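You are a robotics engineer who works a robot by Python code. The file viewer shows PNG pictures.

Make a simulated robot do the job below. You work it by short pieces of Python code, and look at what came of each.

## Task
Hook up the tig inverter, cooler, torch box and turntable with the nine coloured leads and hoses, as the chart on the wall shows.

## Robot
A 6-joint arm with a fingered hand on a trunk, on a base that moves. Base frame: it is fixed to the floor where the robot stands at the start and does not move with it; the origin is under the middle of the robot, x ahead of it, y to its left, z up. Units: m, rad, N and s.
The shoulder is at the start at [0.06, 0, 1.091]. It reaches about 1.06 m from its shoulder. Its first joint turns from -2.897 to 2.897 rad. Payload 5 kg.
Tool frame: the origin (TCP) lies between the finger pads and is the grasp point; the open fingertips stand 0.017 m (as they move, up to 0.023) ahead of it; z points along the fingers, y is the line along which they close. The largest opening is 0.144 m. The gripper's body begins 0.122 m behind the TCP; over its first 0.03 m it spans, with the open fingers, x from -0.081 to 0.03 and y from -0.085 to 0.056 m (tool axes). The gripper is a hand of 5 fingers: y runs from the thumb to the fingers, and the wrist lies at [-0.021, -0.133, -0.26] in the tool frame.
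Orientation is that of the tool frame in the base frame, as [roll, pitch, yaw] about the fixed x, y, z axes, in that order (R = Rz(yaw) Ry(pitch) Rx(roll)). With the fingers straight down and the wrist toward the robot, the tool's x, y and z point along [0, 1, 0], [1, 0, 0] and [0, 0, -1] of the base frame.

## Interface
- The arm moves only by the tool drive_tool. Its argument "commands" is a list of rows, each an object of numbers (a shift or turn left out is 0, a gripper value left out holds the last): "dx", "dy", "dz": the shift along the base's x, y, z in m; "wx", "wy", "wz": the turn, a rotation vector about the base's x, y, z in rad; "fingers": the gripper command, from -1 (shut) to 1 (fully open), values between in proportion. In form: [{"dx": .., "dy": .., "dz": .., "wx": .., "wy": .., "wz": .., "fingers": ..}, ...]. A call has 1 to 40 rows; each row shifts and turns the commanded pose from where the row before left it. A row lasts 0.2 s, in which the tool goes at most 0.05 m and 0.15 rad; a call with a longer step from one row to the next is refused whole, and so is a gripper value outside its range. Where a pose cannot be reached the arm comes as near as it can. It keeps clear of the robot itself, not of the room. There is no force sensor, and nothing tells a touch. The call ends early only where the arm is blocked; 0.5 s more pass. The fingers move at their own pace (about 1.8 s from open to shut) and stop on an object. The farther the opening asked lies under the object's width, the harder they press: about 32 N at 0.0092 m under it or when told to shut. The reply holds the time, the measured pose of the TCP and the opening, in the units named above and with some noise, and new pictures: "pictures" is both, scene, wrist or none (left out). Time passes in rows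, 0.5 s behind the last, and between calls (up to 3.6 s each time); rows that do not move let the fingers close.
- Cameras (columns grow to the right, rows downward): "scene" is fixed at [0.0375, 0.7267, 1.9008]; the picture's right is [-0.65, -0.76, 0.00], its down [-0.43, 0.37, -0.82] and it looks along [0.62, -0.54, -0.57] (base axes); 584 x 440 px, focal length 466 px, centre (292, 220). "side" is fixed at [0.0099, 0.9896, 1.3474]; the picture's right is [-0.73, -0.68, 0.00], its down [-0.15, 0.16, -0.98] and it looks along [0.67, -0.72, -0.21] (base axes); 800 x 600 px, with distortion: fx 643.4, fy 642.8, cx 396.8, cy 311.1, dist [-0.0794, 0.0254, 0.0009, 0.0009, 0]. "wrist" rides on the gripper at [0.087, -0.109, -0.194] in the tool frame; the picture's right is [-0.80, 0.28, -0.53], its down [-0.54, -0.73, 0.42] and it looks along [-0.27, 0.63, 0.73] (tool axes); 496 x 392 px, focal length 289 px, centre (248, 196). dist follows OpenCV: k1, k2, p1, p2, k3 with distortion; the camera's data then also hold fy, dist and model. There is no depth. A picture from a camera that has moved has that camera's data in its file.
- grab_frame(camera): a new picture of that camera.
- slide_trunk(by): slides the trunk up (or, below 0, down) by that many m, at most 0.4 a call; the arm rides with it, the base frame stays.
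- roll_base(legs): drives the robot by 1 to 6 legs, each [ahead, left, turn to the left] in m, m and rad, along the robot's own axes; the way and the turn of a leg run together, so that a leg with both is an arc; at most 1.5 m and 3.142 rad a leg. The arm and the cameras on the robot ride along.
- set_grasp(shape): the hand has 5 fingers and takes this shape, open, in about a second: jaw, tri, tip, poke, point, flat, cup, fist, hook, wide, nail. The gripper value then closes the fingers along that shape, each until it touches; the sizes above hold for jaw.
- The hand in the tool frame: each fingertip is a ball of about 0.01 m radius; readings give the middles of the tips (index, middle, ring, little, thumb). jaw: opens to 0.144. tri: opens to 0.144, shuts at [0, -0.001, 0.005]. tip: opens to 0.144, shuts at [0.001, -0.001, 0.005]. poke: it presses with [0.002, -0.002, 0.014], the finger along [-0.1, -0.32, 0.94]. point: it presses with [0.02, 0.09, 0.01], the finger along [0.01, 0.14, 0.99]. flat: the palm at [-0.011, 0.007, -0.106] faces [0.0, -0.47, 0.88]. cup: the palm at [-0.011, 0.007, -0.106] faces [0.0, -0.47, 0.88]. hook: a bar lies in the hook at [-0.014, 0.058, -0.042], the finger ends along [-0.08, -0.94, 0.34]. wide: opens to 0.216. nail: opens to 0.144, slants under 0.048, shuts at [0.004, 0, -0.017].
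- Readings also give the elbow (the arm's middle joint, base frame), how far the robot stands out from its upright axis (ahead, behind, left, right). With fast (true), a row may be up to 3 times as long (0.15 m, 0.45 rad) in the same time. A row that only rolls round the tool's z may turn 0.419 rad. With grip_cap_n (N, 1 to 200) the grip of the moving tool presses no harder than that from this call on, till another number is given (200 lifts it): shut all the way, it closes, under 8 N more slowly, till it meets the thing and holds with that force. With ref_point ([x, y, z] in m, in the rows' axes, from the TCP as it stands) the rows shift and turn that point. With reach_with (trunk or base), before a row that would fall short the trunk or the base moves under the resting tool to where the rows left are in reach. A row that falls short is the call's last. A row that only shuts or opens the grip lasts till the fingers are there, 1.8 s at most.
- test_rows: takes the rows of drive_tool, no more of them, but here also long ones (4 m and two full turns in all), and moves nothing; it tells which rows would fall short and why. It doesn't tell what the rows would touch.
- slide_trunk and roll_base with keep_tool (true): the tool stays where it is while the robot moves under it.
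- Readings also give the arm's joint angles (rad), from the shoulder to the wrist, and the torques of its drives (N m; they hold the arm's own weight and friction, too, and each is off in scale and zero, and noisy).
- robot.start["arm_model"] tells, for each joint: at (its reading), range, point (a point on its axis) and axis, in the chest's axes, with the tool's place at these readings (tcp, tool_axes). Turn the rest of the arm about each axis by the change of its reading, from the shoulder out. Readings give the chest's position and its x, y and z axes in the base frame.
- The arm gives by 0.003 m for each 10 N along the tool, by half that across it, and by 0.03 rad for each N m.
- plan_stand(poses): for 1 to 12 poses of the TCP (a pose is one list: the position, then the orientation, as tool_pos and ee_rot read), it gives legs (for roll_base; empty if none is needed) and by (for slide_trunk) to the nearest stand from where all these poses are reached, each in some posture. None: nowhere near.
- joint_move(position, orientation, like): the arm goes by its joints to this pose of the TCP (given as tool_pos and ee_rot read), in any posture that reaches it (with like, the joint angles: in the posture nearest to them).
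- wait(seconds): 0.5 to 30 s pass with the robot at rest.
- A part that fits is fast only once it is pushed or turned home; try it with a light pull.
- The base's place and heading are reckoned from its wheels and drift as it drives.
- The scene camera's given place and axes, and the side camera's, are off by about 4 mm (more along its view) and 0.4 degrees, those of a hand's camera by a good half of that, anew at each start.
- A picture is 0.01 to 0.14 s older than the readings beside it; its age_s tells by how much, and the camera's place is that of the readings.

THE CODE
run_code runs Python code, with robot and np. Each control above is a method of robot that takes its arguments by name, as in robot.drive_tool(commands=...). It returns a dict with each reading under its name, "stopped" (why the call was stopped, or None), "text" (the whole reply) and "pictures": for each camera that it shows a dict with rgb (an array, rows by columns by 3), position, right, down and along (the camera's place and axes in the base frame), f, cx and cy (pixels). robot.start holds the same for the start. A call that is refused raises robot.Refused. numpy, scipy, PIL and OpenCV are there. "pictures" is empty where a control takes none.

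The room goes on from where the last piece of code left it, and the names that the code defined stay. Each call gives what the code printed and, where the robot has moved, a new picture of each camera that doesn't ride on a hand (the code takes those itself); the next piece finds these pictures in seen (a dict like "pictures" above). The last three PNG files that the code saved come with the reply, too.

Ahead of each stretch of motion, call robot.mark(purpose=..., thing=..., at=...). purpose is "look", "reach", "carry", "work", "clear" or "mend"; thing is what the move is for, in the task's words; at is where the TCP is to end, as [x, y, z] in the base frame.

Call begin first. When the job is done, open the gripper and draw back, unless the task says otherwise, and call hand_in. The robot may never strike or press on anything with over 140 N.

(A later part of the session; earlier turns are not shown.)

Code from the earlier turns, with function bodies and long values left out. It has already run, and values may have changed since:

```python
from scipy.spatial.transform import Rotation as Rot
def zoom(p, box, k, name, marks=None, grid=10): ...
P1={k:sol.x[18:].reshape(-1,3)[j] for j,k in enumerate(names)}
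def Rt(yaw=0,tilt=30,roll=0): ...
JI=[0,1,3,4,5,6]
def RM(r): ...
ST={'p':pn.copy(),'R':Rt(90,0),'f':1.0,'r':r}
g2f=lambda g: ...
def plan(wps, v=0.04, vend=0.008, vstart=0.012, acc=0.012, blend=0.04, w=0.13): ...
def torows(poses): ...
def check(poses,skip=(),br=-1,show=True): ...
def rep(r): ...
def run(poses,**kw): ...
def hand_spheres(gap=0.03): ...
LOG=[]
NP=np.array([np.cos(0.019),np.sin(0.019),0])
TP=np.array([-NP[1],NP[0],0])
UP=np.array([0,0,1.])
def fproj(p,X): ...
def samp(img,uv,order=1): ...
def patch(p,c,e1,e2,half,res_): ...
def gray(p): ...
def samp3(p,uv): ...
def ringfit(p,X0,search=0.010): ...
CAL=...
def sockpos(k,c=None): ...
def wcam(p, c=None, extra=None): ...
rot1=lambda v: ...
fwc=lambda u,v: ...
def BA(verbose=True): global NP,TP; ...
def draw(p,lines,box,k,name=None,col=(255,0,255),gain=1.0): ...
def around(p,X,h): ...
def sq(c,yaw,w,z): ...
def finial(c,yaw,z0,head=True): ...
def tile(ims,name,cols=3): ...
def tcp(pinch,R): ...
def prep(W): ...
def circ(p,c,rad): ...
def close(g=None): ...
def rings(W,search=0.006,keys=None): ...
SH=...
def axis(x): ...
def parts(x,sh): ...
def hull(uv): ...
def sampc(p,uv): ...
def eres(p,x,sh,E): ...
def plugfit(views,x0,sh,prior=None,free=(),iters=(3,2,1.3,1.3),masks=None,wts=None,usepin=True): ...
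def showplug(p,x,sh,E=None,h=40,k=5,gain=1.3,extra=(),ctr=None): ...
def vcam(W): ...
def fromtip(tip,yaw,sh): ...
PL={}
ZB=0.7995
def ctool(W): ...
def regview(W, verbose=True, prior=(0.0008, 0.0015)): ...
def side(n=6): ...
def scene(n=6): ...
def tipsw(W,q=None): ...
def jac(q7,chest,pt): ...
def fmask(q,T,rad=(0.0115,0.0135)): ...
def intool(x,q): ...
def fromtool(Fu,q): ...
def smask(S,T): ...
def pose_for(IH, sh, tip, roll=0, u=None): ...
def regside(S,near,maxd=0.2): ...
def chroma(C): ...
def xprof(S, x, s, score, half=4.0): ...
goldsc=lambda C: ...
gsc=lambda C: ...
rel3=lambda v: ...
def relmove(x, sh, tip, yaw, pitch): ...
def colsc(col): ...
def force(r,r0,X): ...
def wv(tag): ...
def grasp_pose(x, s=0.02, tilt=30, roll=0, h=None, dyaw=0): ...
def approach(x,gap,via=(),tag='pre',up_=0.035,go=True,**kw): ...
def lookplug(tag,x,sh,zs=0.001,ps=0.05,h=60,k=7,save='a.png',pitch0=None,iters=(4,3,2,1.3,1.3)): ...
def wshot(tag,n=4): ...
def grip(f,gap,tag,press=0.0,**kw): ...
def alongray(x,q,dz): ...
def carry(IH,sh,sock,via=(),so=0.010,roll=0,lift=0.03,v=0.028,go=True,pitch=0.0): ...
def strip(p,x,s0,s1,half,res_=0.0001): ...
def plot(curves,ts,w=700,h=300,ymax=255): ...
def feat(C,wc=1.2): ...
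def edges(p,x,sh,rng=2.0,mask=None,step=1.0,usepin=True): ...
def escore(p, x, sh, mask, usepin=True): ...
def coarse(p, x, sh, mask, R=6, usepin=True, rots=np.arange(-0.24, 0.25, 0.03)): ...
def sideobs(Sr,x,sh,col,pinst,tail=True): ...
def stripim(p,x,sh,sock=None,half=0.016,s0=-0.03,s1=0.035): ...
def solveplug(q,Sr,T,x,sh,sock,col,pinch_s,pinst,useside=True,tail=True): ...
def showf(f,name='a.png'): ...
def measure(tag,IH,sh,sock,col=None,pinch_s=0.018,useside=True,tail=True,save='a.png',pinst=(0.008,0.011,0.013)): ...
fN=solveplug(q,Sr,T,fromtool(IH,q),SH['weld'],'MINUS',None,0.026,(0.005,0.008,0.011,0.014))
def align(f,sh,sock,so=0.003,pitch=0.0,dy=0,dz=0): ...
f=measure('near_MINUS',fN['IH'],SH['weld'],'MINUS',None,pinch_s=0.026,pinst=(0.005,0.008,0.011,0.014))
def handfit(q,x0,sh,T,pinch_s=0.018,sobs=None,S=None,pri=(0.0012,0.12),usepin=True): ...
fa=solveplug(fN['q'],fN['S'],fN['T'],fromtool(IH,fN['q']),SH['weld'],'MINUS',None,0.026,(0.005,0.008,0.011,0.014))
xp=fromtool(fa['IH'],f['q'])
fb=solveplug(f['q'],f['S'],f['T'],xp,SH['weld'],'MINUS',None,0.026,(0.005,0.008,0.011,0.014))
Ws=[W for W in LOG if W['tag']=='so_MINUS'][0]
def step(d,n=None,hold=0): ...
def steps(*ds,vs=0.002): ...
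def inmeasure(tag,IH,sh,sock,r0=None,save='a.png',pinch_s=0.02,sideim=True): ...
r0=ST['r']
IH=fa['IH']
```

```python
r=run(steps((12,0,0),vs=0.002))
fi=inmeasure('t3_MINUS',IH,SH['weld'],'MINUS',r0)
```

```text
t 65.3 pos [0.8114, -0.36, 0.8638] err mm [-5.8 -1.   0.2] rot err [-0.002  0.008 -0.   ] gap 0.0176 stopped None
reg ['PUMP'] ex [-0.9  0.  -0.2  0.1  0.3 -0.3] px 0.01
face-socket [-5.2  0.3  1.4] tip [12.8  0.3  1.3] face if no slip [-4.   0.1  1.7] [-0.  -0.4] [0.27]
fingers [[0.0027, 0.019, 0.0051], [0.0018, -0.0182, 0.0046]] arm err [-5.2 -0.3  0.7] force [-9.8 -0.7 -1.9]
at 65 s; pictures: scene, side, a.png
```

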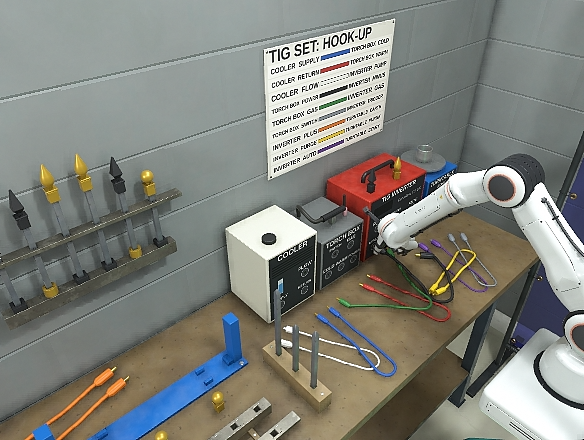

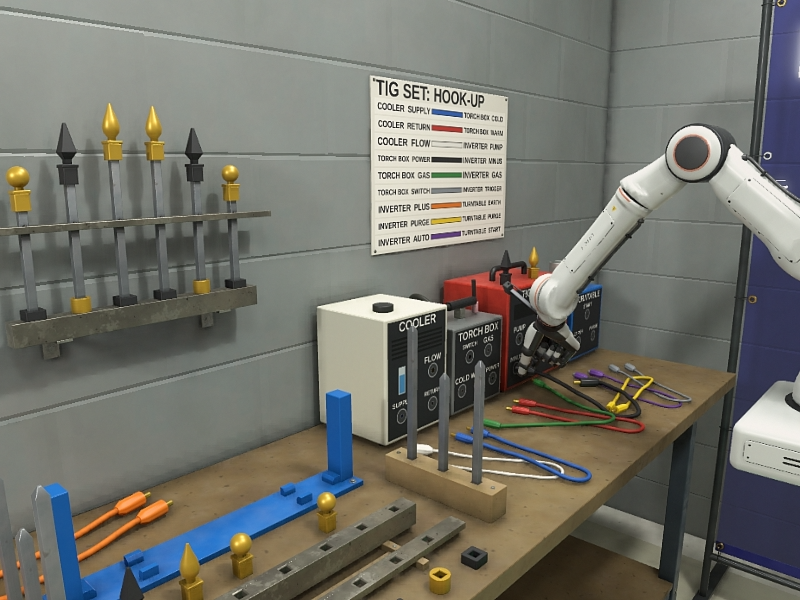

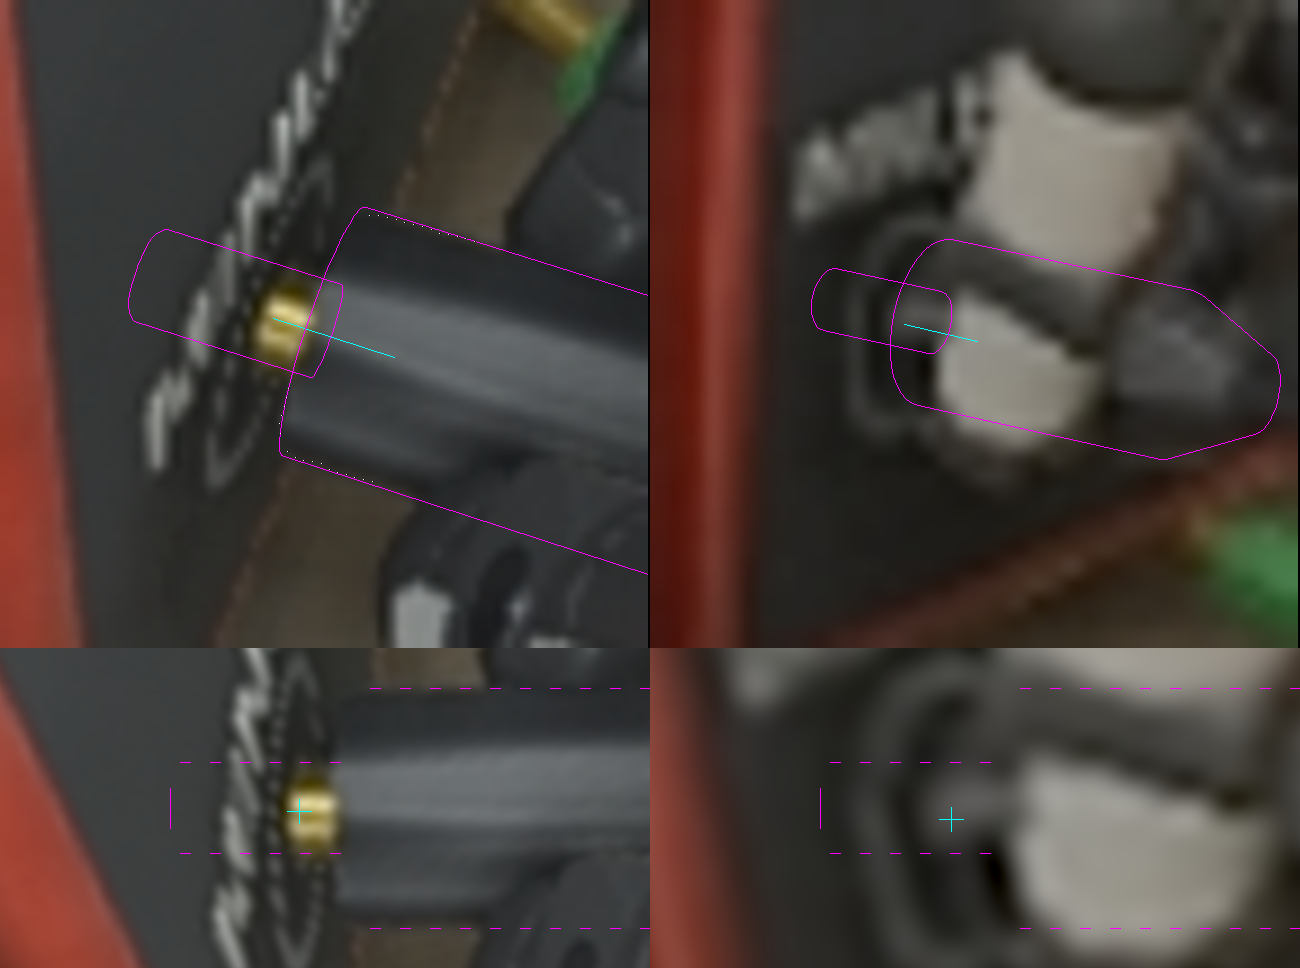

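```python
r=run(steps((7,0.3,-0.4),vs=0.002))
fi=inmeasure('t4_MINUS',IH,SH['weld'],'MINUS',r0)
```

```text
t 66.3 pos [0.8164, -0.3591, 0.863] err mm [-7.8 -0.5 -0.2] rot err [-0.002  0.008 -0.002] gap 0.0176 stopped None
reg ['PUMP'] ex [ 1.2  0.1  0.   0.  -0.3  0.3] px 0.01
face-socket [2.  0.4 1.3] tip [20.  -0.1  1.4] face if no slip [1.  0.6 1.1] [-1.6  0.3] [0.46]
fingers [[0.0027, 0.019, 0.0051], [0.0018, -0.0182, 0.0046]] arm err [-7.2 -0.1  0.4] force [-15.5   0.6   1.5]
at 66 s; pictures: scene, side, a.png
```

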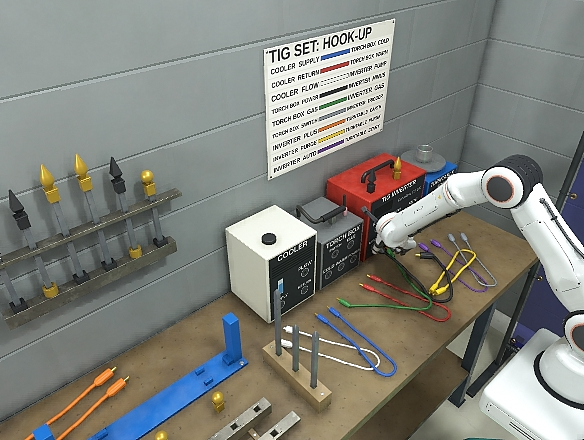

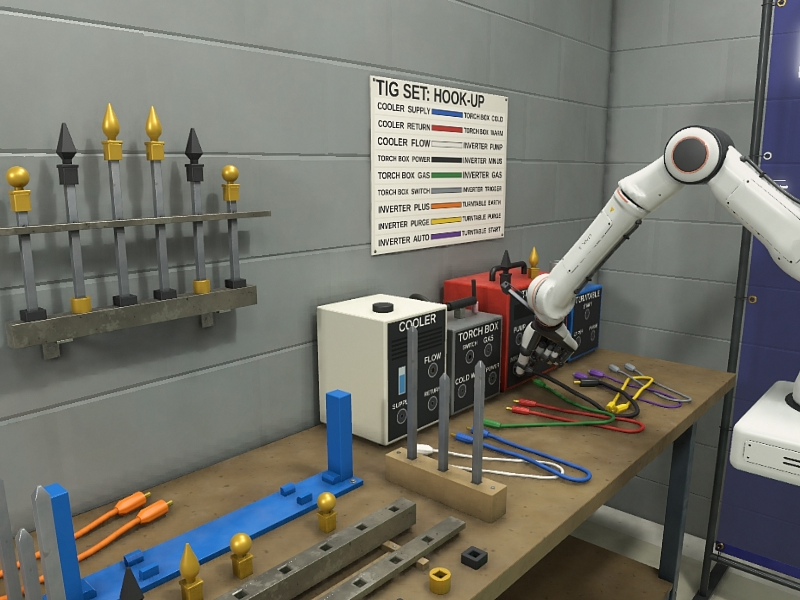

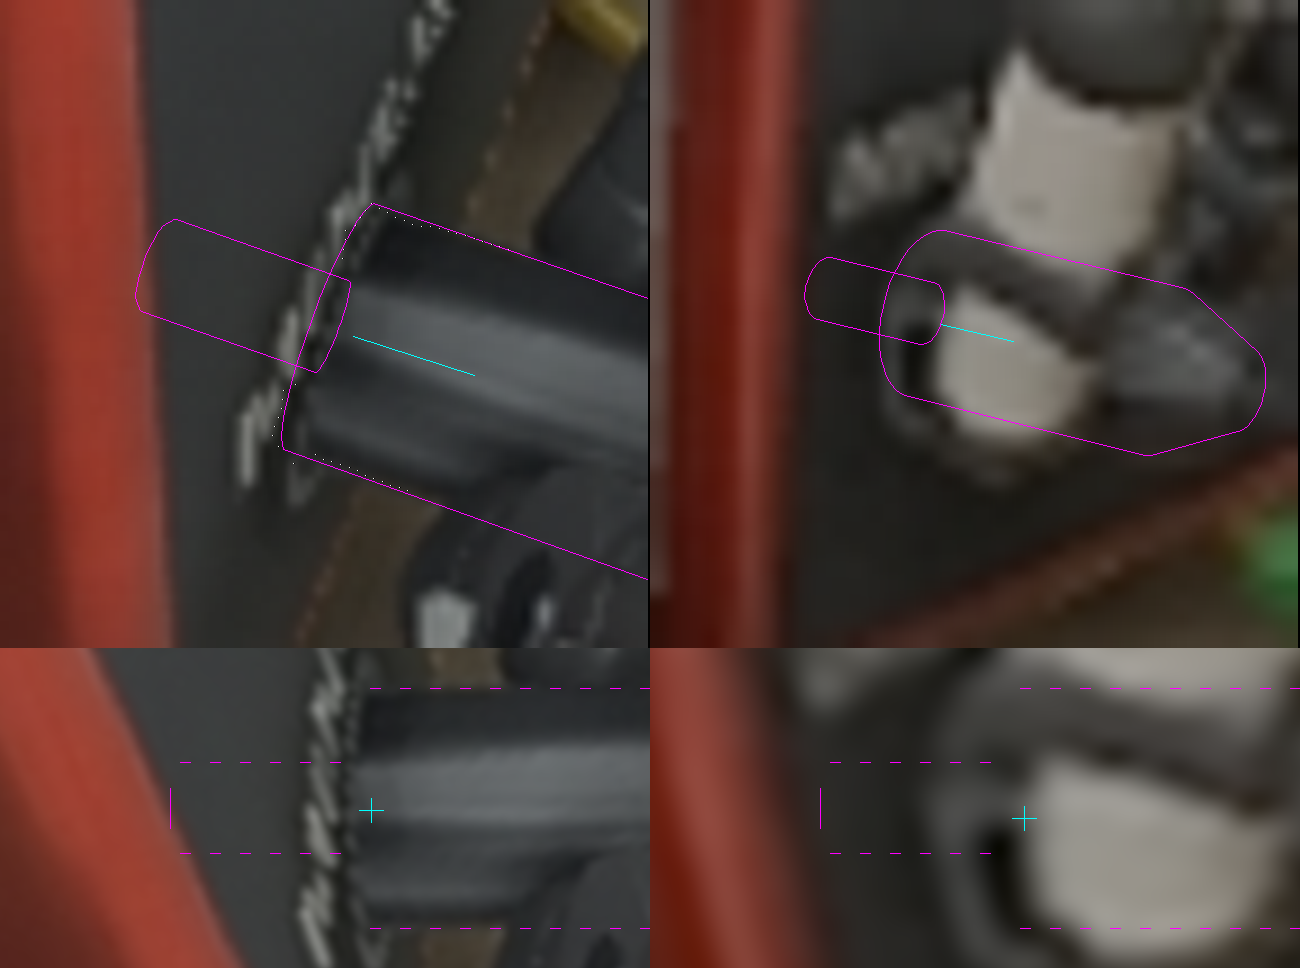

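```python
def quick(tag,IH,sock,r0):
    W=wshot(tag,2);prep(W);q=regview(W,False);x=fromtool(IH,q)
    print(tag,'face if no slip',rel3(x[:3]-P1[sock]),'arm err',rel3(ctool(q)[0]-ST['p']),'force',force(ST['r'],r0,P1[sock])[0],'fingers',np.array(ST['r']['fingertips'])[[0,4]].tolist())
    return draw(q,[],around(q,P1[sock]-NP*0.008,27),8,gain=1.8),q,x
r=run(steps((3,0,0),vs=0.0015));a,_,_=quick('push',IH,'MINUS',r0)
r=run(steps((-13,0,0),vs=0.003));b,_,_=quick('pull',IH,'MINUS',r0)
tile([draw(fi['q'],[],around(fi['q'],P1['MINUS']-NP*0.008,27),8,gain=1.8),a,b],'a.png')
```

```text
t 67.0 pos [0.8187, -0.3598, 0.8631] err mm [-8.5 -1.3 -0.1] rot err [ 0.     0.012 -0.004] gap 0.0192 stopped None
push face if no slip [4.9 0.2 0.4] arm err [-6.3 -0.4 -0.2] force [-16.9  -0.9   1. ] fingers [[0.0016, 0.0195, 0.0057], [-0.0016, -0.0179, 0.0038]]
t 68.3 pos [0.817, -0.3596, 0.8639] err mm [ 2.8 -0.9  0.7] rot err [ 0.    -0.001  0.001] gap 0.0193 stopped None
pull face if no slip [1.2 1.1 2.4] arm err [2.9 0.3 1.5] force [ 9.5 -2.6 -3.3] fingers [[0.0016, 0.0195, 0.0057], [0.0007, -0.0184, 0.0045]]
at 68 s; pictures: scene, side, a.png
```

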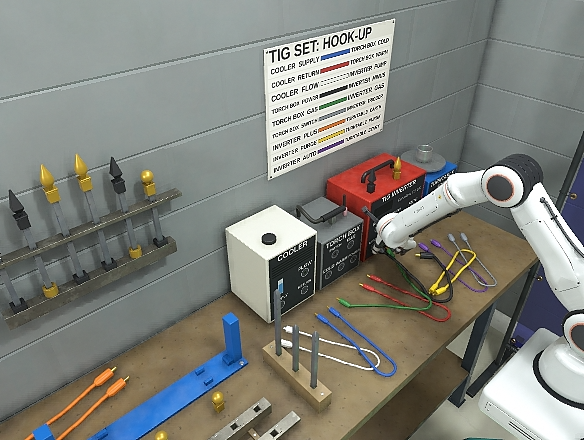

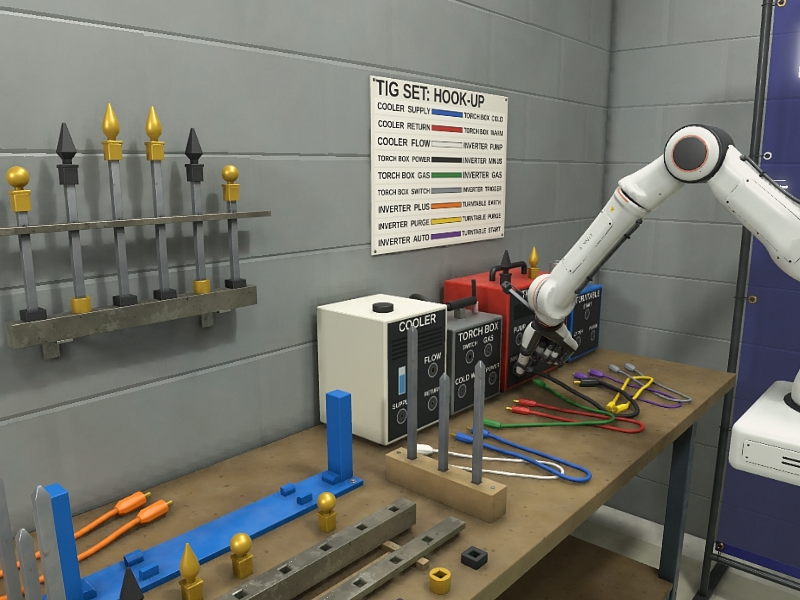

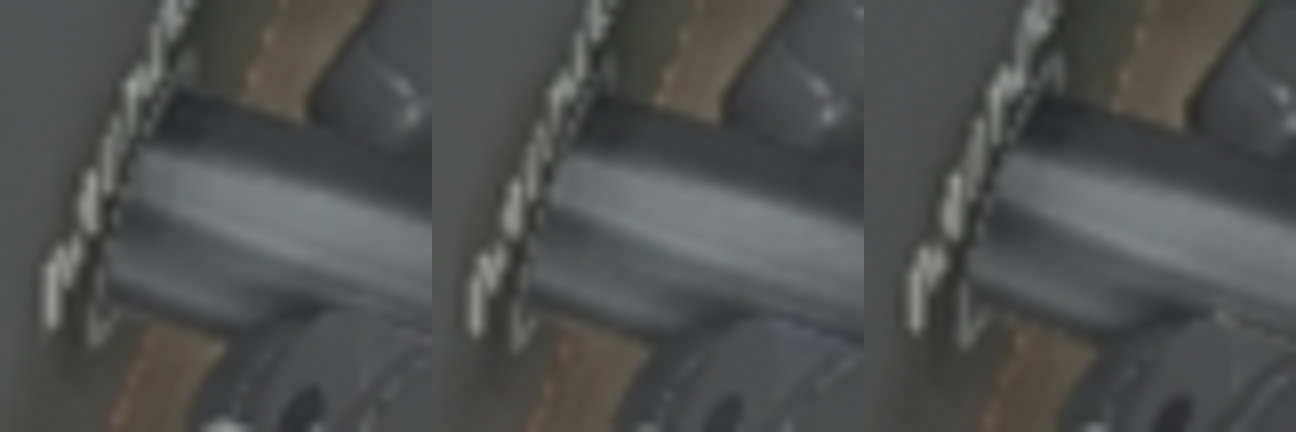

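```python
def release(gap=0.036,relax=0.0028,upv=(-0.012,0,0.035)):
    p=ST['p']+NP*relax;R=ST['R'].copy();f0=ST['f']
    return [(p,R,f0),(p,R,g2f(gap))]
def pathfrom(poses,wps,**kw):
    sv=dict(ST);ST['p'],ST['R'],ST['f']=poses[-1][0].copy(),poses[-1][1].copy(),poses[-1][2]
    try: return poses+plan(wps,**kw)
    finally: ST.update(sv)
LG={W['tag']:W for W in LOG}
vv=[wv('after_drop'),wv('so_MINUS'),wv('pre_k1')]
x0=np.r_[0.829,-0.438,0.8075,np.radians(-17),0];z,b=coarse(vv[0],x0,SH['hose'],None,R=12);z=alongray(z,vv[0],0.8075-z[2])
fg=plugfit(vv,z,SH['hose'],prior=lambda z:[(z[2]-0.8075)/0.0005,z[4]/0.02],iters=(3,2,1.3));print(fg['x'],fg['rms'],fg['tip'])
tile([showplug(p,fg['x'],SH['hose'],E,h=45,k=5) for p,E in zip(vv,fg['Es'])],'b.png')
PL['g2']=fg['x']
robot.mark(purpose='clear',thing='black lead plug in INVERTER MINUS',at=list(ST['p']+[-0.02,0,0.045]))
ps=release(0.038);ps=pathfrom(ps,[(ps[-1][0]+[-0.008,0,0.03],None,None,0.015),(ps[-1][0]+[-0.025,-0.03,0.05],Rt(-6,30,2),0.03)],vstart=0.006,v=0.02);check(ps)
r=run(ps)
W=wshot('rel_MINUS');prep(W);q=regview(W);zoom(q,(0,0,496,392),2.5,'a.png',grid=20)
Sa=side();zoom(Sa,(460,300,700,460),6,'c.png')
```

```text
[ 0.8287 -0.4352  0.8072 -0.3409  0.017 ] [0.18, 0.28, 0.27] [ 0.8438 -0.4405  0.8075]
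rows 7 clear (0.0146, 'inv', 0, 1) J4 2.00..2.08 J5 -0.78..-0.76 J6 -0.17..-0.11 elbow>=1.72 maxstep 0.03
t 70.9 pos [0.7906, -0.3882, 0.9126] err mm [-1.4  0.5 -0.6] rot err [ 0.002  0.003 -0.003] gap 0.0282 stopped None
reg ['PUMP'] ex [-0.4 -0.7  0.1 -0.4  0.2 -0.2] px 0.01
at 71 s; pictures: scene, side, b.png, a.png, c.png
```

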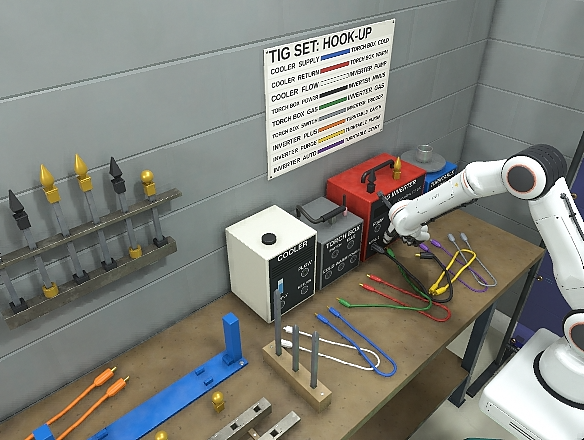

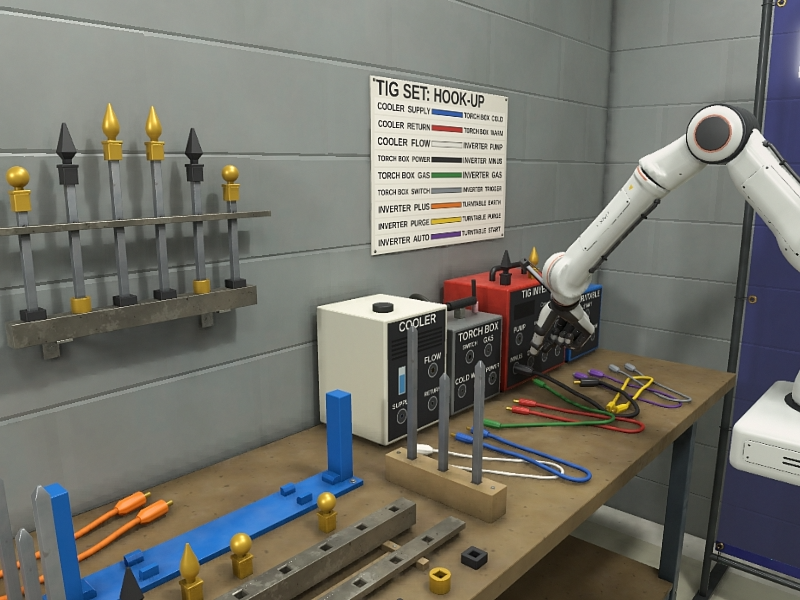

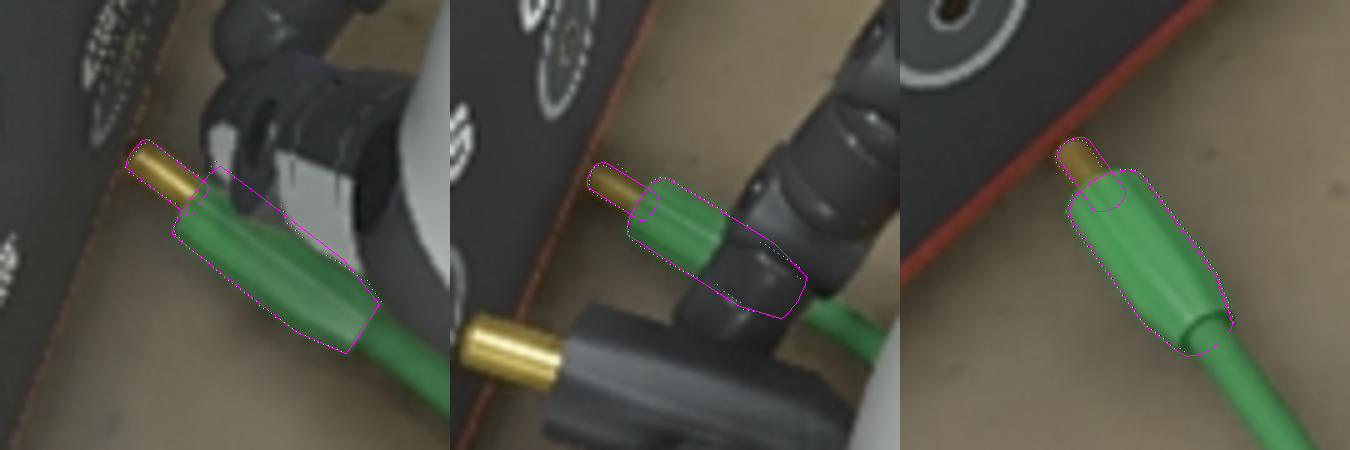

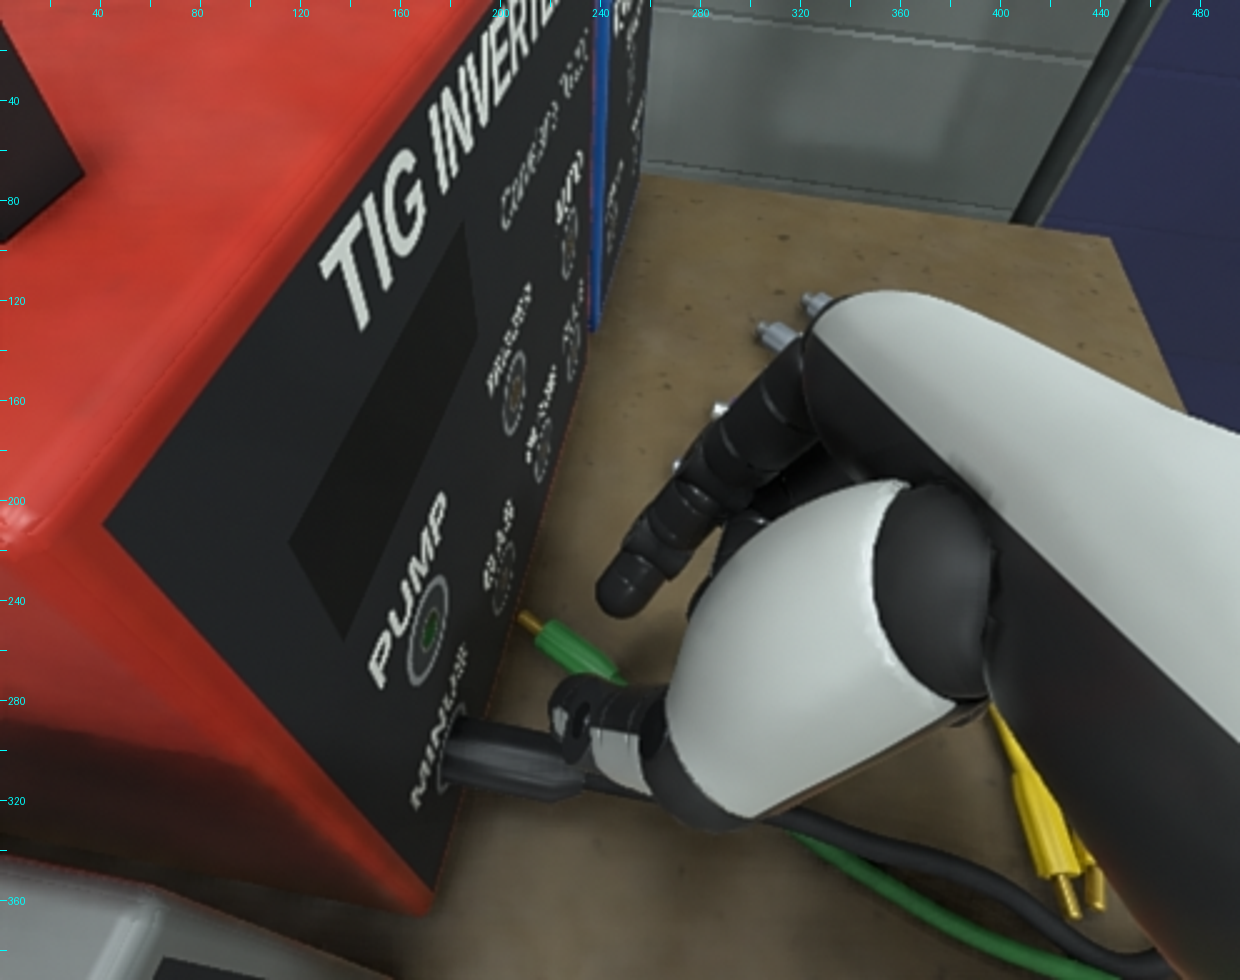

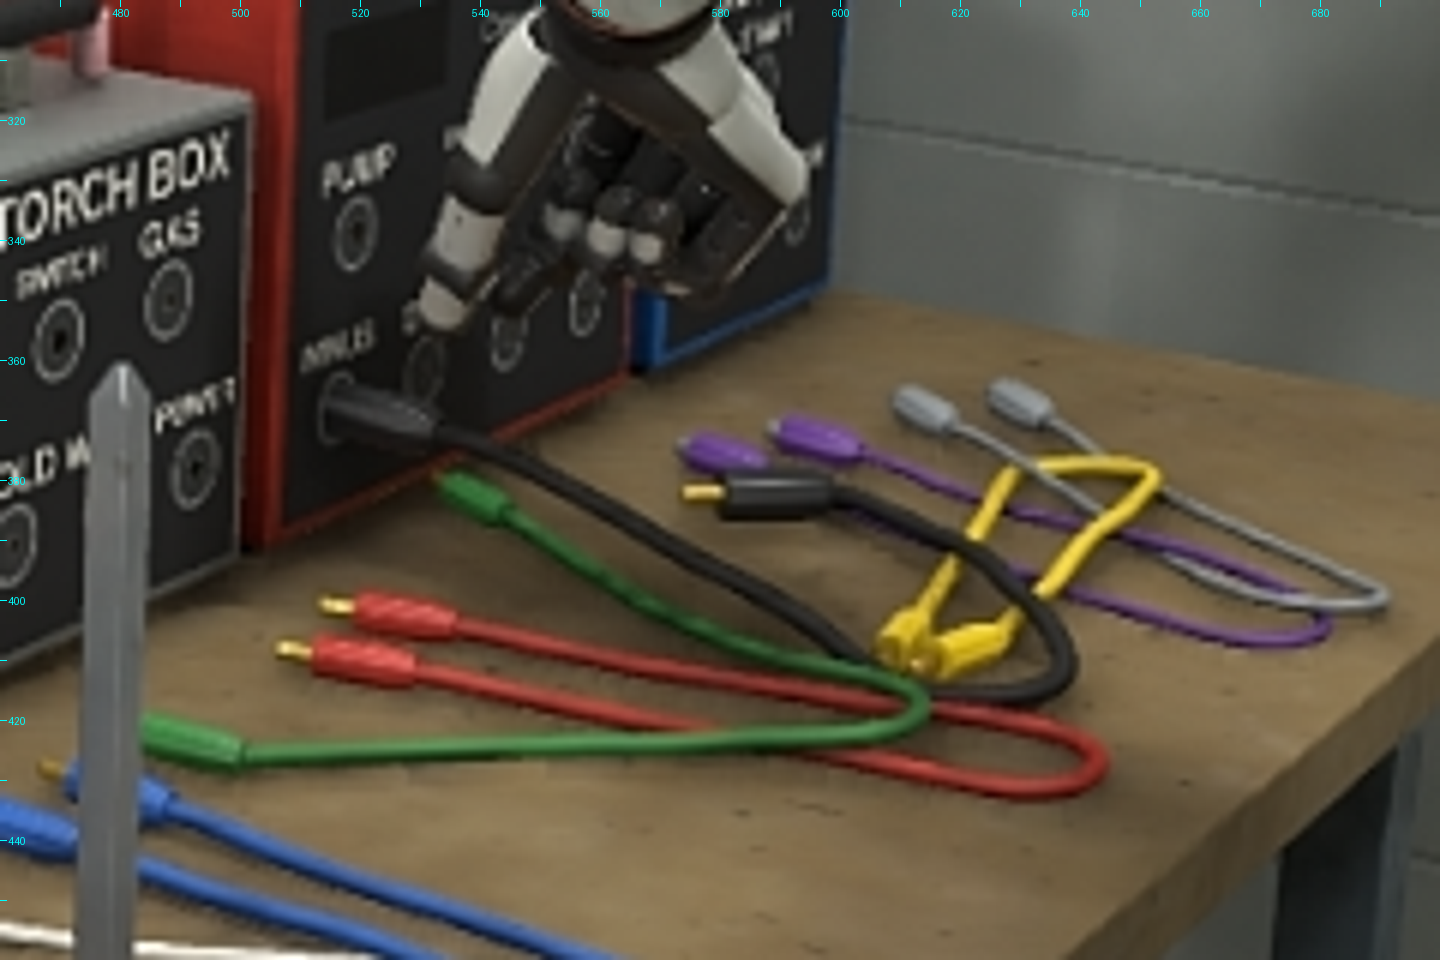

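```python
kw=dict(s=0.020,tilt=31,roll=9)
g,R=grasp_pose(PL['g2'],**kw)
robot.mark(purpose='mend',thing='green hose plug that slipped',at=list(g))
ps=plan([(g+[-0.008,0,0.06],R,0.028),(g+[-0.004,0,0.028],R,0.028,0.012)],v=0.02,vstart=0.008);check(ps)
r=run(ps)
f=lookplug('pre_g2c',PL['g2'],SH['hose'],zs=0.0004,ps=0.02,pitch0=0,iters=(2,1.3,1))
print(check([(g,R,g2f(0.028))],skip=('bench',))[0])
```

```text
rows 6 clear (0.0191, 'inv', 63, 5) J4 2.12..2.25 J5 -0.81..-0.78 J6 -0.10..-0.00 elbow>=1.64 maxstep 0.06
t 72.7 pos [0.8021, -0.4287, 0.8429] err mm [-0.8 -0.6 -0.1] rot err [-0.001  0.006  0.004] gap 0.0282 stopped None
reg ['MINUS', 'IGAS', 'PUMP', 'TRIGGER'] ex [-0.6 -0.7  0.8  0.1  0.1  0.4] px 0.06
plug [ 0.8296 -0.4362  0.8071 -0.3408 -0.0151] moved [ 0.9 -1.  -0.1] [0.52] arm err [-1.  -1.2  0.6]
rows 1 clear (0.0142, 'inv', 64, 0) J4 2.17..2.17 J5 -0.77..-0.77 J6 0.04..0.04 elbow>=1.61 maxstep 0.00
(0.0142, 'inv', 64, 0)
at 73 s; pictures: scene, side, a.png
```

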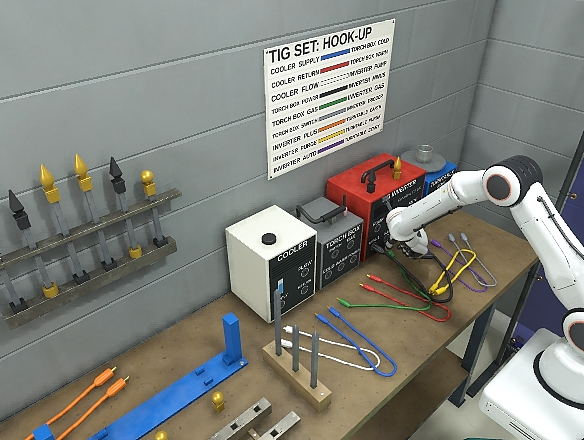

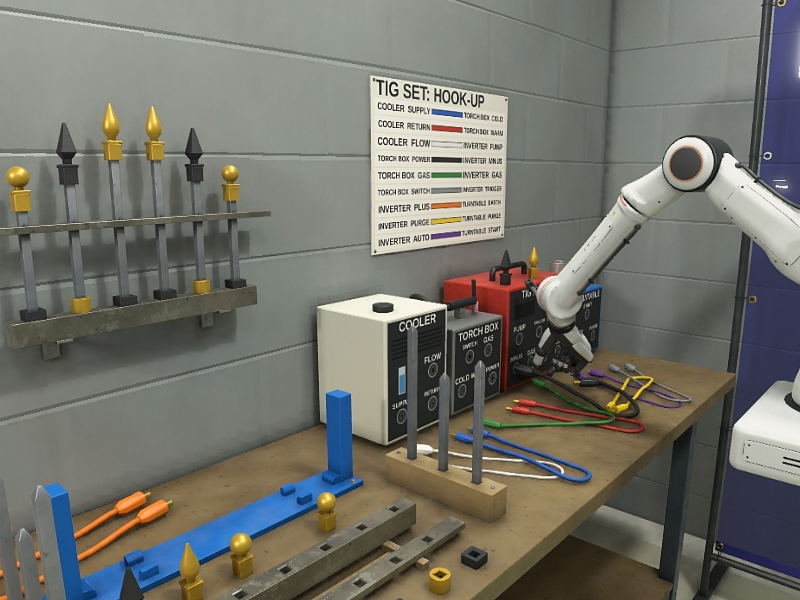

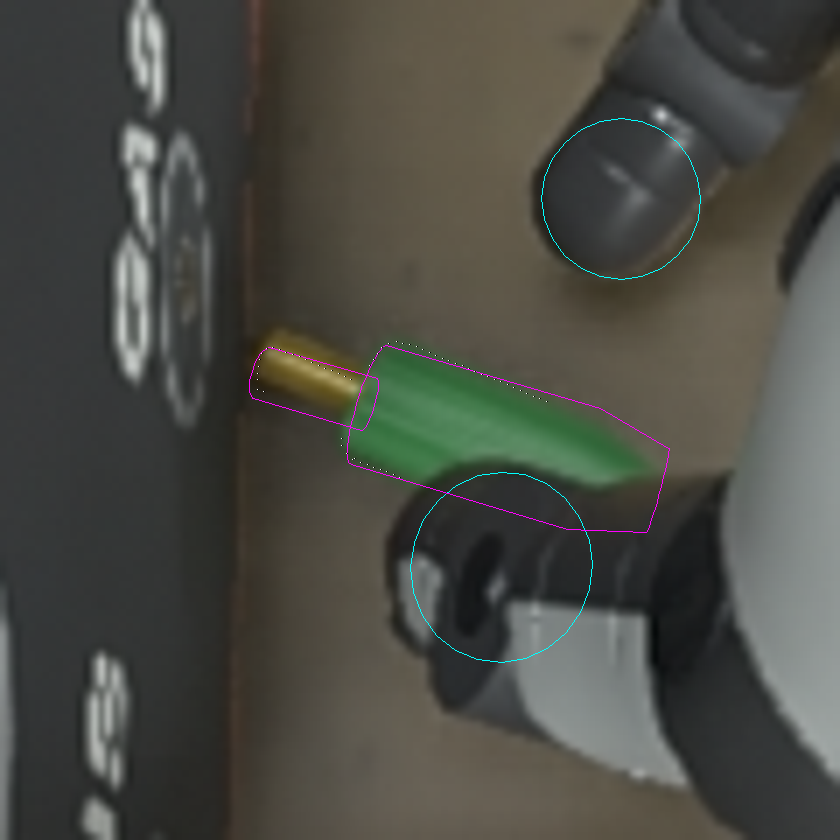

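```python
def fitlying(q,x,sh,T=None,zs=0.0004,ps=0.02,pitch0=0.0,R=7,z0=None):
    m=fmask(q,T) if T is not None else None;z0=x[2] if z0 is None else z0
    z,b=coarse(q,x,sh,m,R=R);z=alongray(z,q,z0-z[2])
    v=z[:3]-q['position'];v/=np.linalg.norm(v);u=axis(z);u=u+v*(np.sin(pitch0)-u[2])/v[2];u/=np.linalg.norm(u);z[3]=np.arctan2(u[1],u[0]);z[4]=np.arcsin(u[2])
    return plugfit([q],z,sh,prior=lambda z:[(z[2]-z0)/zs,(z[4]-pitch0)/ps],masks=[m],iters=(1.5,1.2,1))
def lookplug(tag,x,sh,zs=0.0004,ps=0.02,h=60,k=7,save='a.png',pitch0=0.0,R=7,W=None,z0=None):
    if W is None:W=wshot(tag);prep(W)
    q=regview(W);T=tipsw(W,q);f=fitlying(q,x,sh,T,zs,ps,pitch0,R,z0)
    f['q']=q;f['W']=W;f['T']=T;f['err']=ctool(q)[0]-ST['p'];print('plug',f['x'],'yaw %.1f'%np.degrees(f['x'][3]),'moved',((f['x']-x)[:3]*1e3).round(1),f['rms'],'arm err',(f['err']*1e3).round(1))
    f['im']=showplug(q,f['x'],sh,f['Es'][0],h=h,k=k,extra=[circ(q,t,0.01) for t in T])
    if save:f['im'].save(save)
    return f
f=lookplug('',PL['g2'],SH['hose'],W=f['W'],z0=0.8075)
if abs(f['x'][3]-PL['g2'][3])<0.2 and f['rms'][0]<0.3:
    kw['dyaw']=min(4,max(0,-20-np.degrees(f['x'][3])))
    f2=grip(f,0.026,'grip_g2c',press=0.001,**kw);f2['im'].save('b.png')
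```

```text
reg ['MINUS', 'IGAS', 'PUMP', 'TRIGGER'] ex [-0.6 -0.7  0.8  0.1  0.1  0.4] px 0.06
plug [ 0.8289 -0.4371  0.8076 -0.4666 -0.0205] yaw -26.7 moved [ 0.2 -1.9  0.4] [0.16] arm err [-1.  -1.2  0.6]
t 75.2 pos [0.8079, -0.4282, 0.8185] err mm [-0.6 -1.3  4.9] rot err [-0.002 -0.003  0.   ] gap 0.0095 stopped None
tips [[0.0022, 0.0131, 0.0046], [0.0007, -0.0129, 0.0024]] force [-0.3 -1.1  7.2]
reg ['PUMP', 'TRIGGER'] ex [ 0.9 -0.7 -1.9  0.2 -0.2  0.5] px 0.01
plug [ 0.8294 -0.436   0.8076 -0.4268 -0.0203] yaw -24.5 moved [ 0.5  1.1 -0. ] [0.17] arm err [-0.3 -0.5  4.4]
tips over axis mm [ 5.7 10.8]
IH (array([0.0141, 0.0014, 0.0207]), array([0.8477, 0.0343, 0.5293]))
at 75 s; pictures: scene, side, a.png, b.png
```

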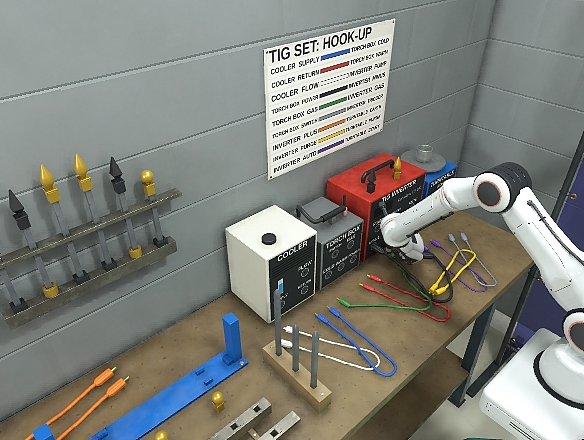

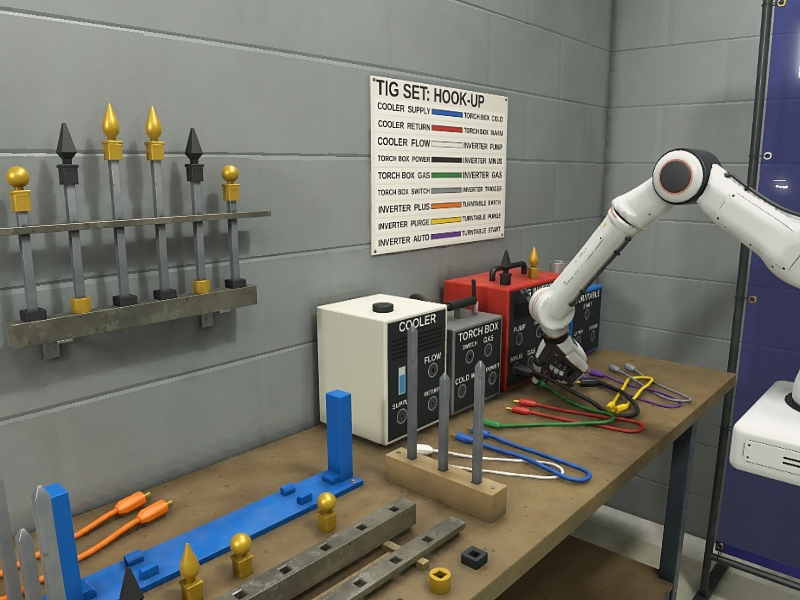

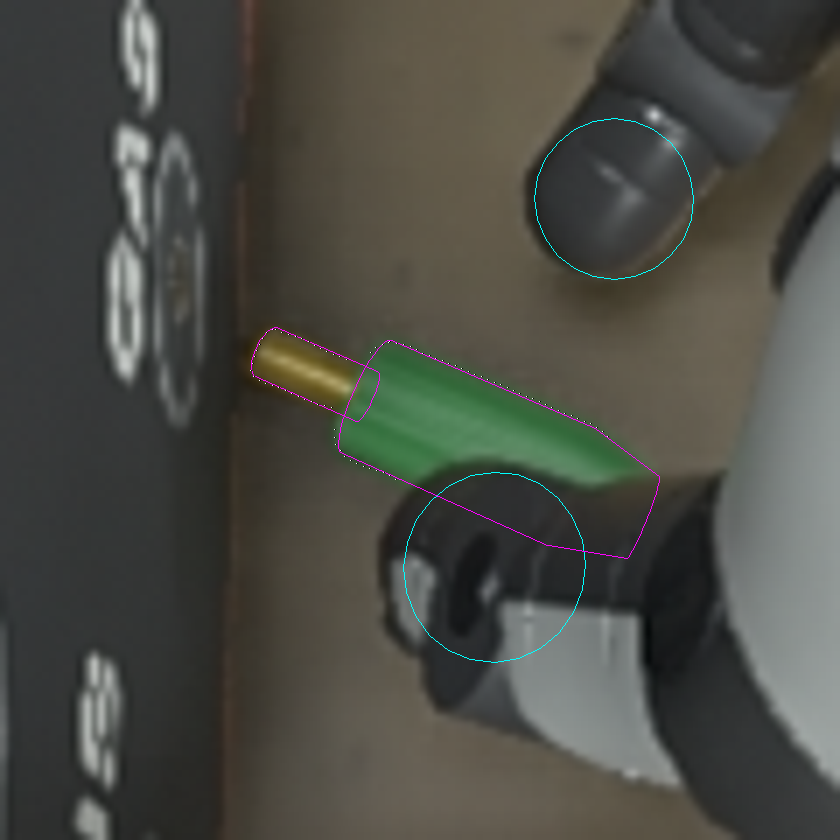

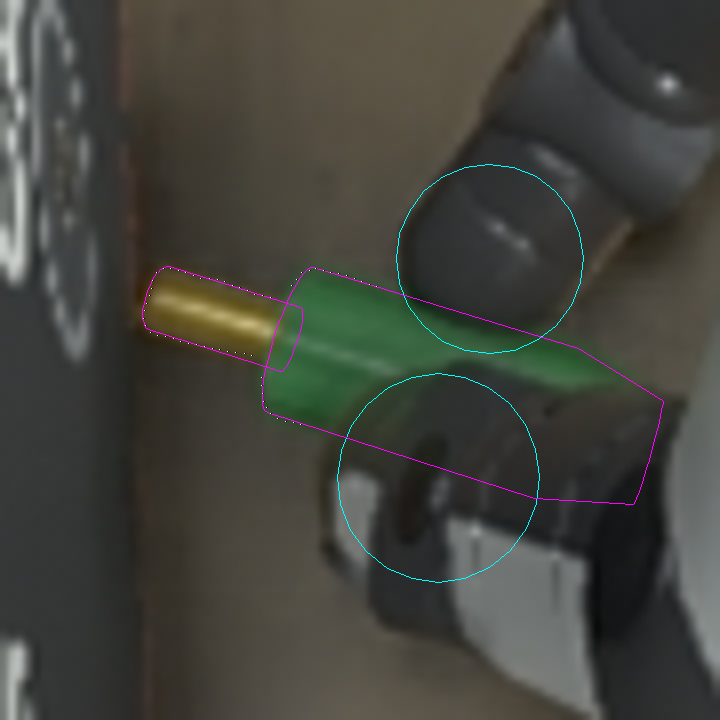

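```python
q=f2['q'];pt,Rr=ctool(q);T=f2['T'];r0=f['W']['r'];r1=f2['W']['r']
dt=(np.array(r1['joint torques'])-np.array(r0['joint torques']))[JI];print(dt)
for n,X in[('thumb',T[1]-[0,0,.01]),('index',T[0]-[0,0,.01]),('knuckle',pt+Rr@[-0.065,0.047,-0.04]),('thenar',pt+Rr@[0.005,-0.045,-0.05])]:
    J=jac(np.array(r1['joint angles']),np.array(r1['chest position']),X);w=np.array([0.4,1,0.7,0.15,0.15,0.07]);F,*_=np.linalg.lstsq(-J/w[:,None],dt/w,rcond=None);print(n,X,F,(-J@F-dt).round(2))
Sa=side();S=hand_spheres(0.012);Cs=S[:,:3]@Rr.T+pt
L=[circ(Sa,c,rr) for c,rr in zip(Cs[17:41],S[17:41,3])];lowest=Cs[np.argsort(Cs[:,2]-S[:,3])[:6]];print(lowest)
a=draw(Sa,[],(515,335,605,400),14,gain=1.8);b=draw(Sa,[circ(Sa,c,0.011) for c in lowest]+[sq(lowest[2],0,0.02,ZB)],(515,335,605,400),14,gain=1.8);a.save('a.png');b.save('b.png')
```

```text
[-0.48  4.07  3.27  0.62  0.8  -0.41]
thumb [ 0.815  -0.4162  0.8084] [-1.1201 -0.9569  8.4133] [-0.41  1.58 -0.33 -0.01 -0.14  0.07]
index [ 0.8074 -0.4407  0.8033] [-0.4937 -0.9416  7.7648] [-0.28  1.29 -0.3   0.11 -0.08  0.14]
knuckle [ 0.7199 -0.441   0.8115] [ 1.5845 -0.8648  4.7071] [ 0.32 -0.58 -0.86  0.13 -0.35  0.5 ]
thenar [ 0.8028 -0.3846  0.8699] [-2.136  -0.936   9.5517] [-0.52  2.02 -0.42 -0.18 -0.24  0.05]
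[[ 0.8056 -0.4428  0.8119]
 [ 0.8165 -0.4132  0.8172]
 [ 0.7945 -0.4499  0.8254]
 [ 0.715  -0.4482  0.8268]
 [ 0.715  -0.4482  0.8268]
 [ 0.7226 -0.4314  0.8288]]
at 75 s; pictures: a.png, b.png
```

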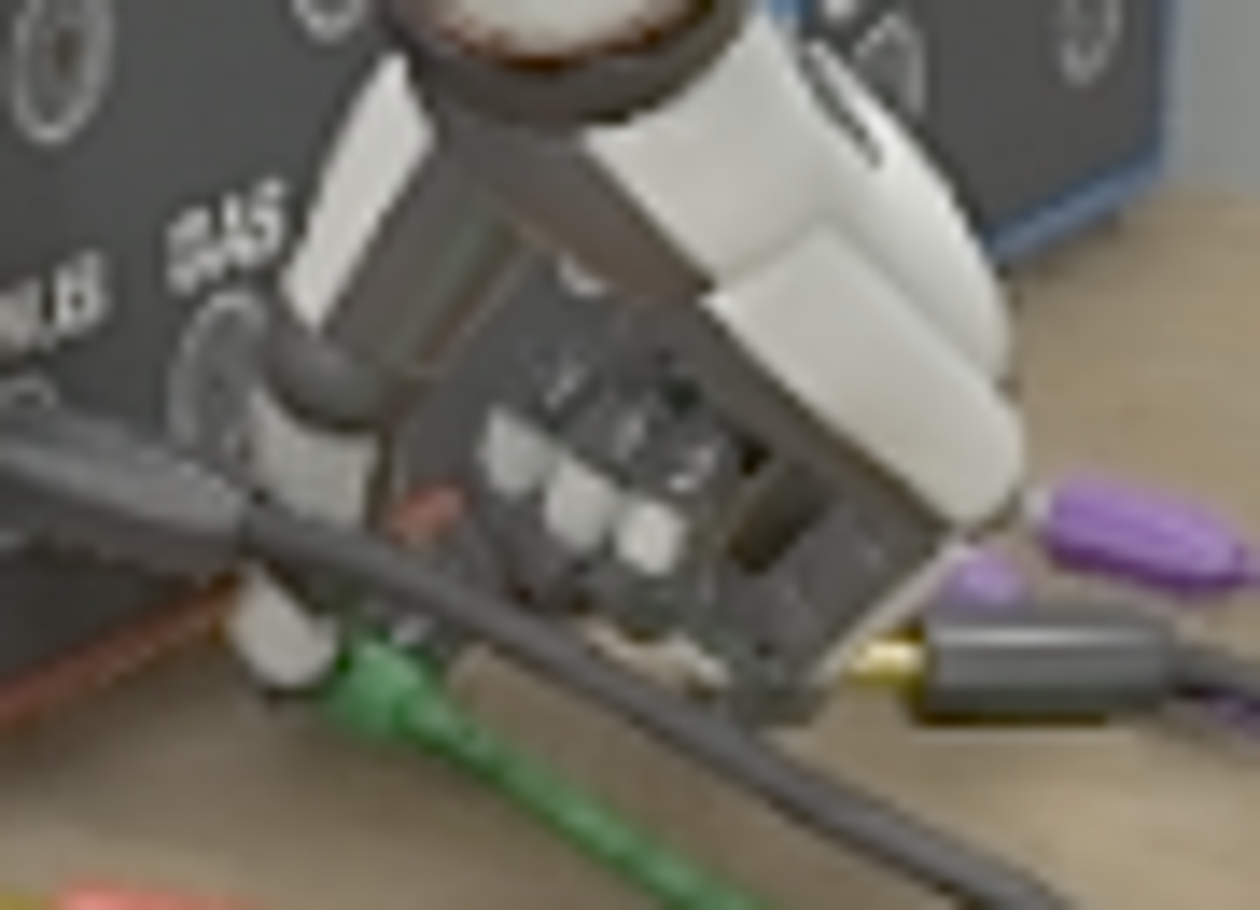

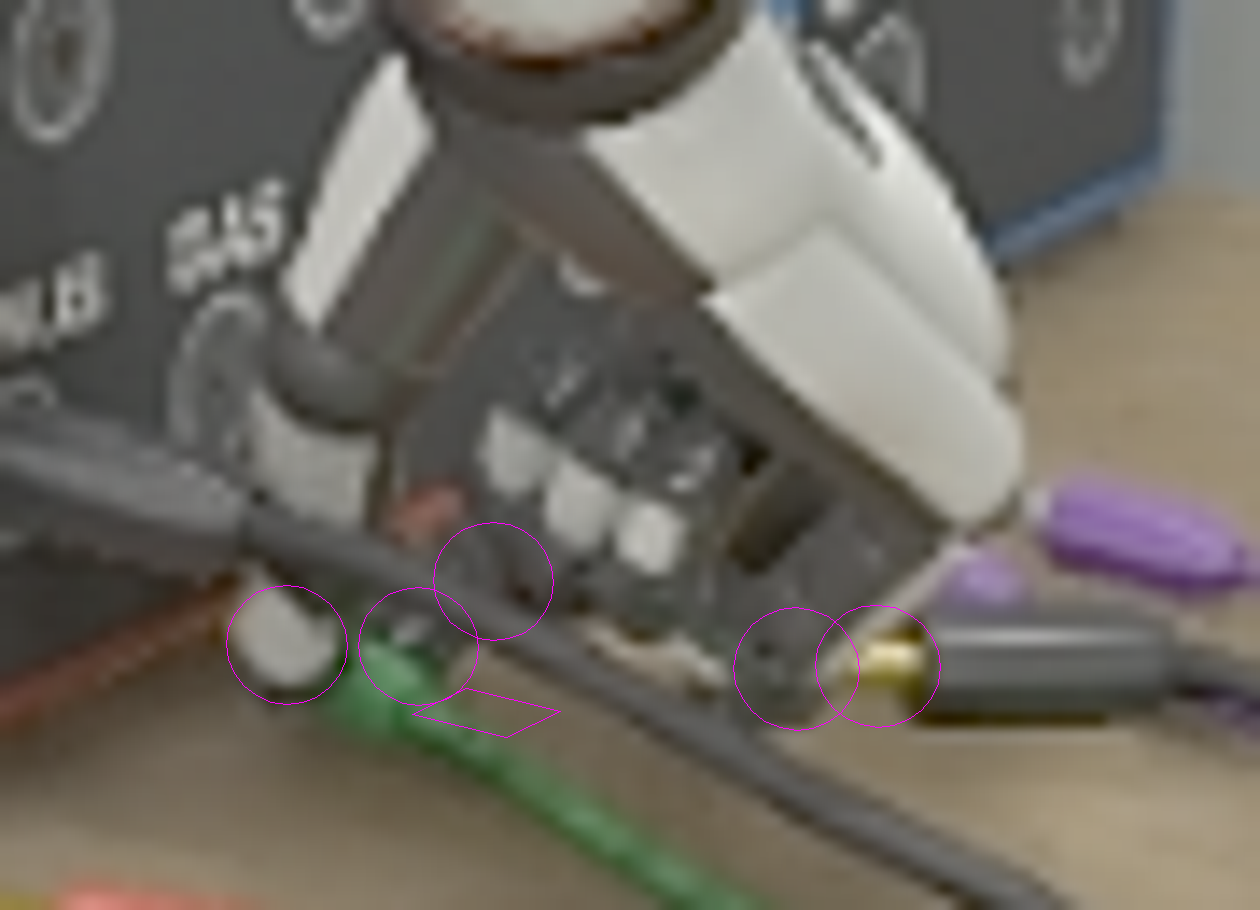

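```python
IH=f2['IH']
robot.mark(purpose='carry',thing='green hose plug to INVERTER GAS',at=list(P1['IGAS']+[-0.025,0,0.012]))
pS,RS=pose_for(IH,SH['hose'],P1['IGAS']-NP*0.010,roll=4,u=axis(np.r_[0,0,0,CAL['ang'],-0.03]))
ps=plan([(ST['p']+[-0.012,0.003,0.018],None,None,0.008),(pS-NP*0.014-UP*0.004,RS,None,0.012),(pS-NP*0.008,RS,None,0.006),(pS,RS,None,0.004)],v=0.02,vstart=0.004,vend=0.003,w=0.09);check(ps[1:])
r=run(ps)
f=measure('so_IGAS2',IH,SH['hose'],'IGAS','green',pinch_s=0.021)
```

```text
rows 14 clear (0.0109, 'bench', 0, 0) J4 1.67..2.24 J5 -0.83..-0.52 J6 -0.10..0.06 elbow>=1.61 maxstep 0.07
t 78.5 pos [0.7954, -0.4332, 0.869] err mm [-1.2  1.8 -1.1] rot err [-0.     0.001 -0.003] gap 0.0099 stopped None
frames differ [46. 36.  8.  5.  0.]
reg ['MINUS', 'IGAS', 'PUMP', 'TRIGGER'] ex [ 0.4 -0.7  1.  -0.3 -1.1  1. ] px 0.04
wrist only [-10.4   0.1  -1.5] [-3.7 -1.3] [0.08] 49.0
with side  [-12.1  -2.7  -8.8] [-10.2 -16.8] [0.06] 42.7 [1.0, 1.16]
tool tilt 30.3 fingers [[0.0022, 0.0131, 0.0046], [0.0007, -0.014, 0.0041]] arm err [-0.8  0.6 -1.5]
at 80 s; pictures: scene, side, a.png
```

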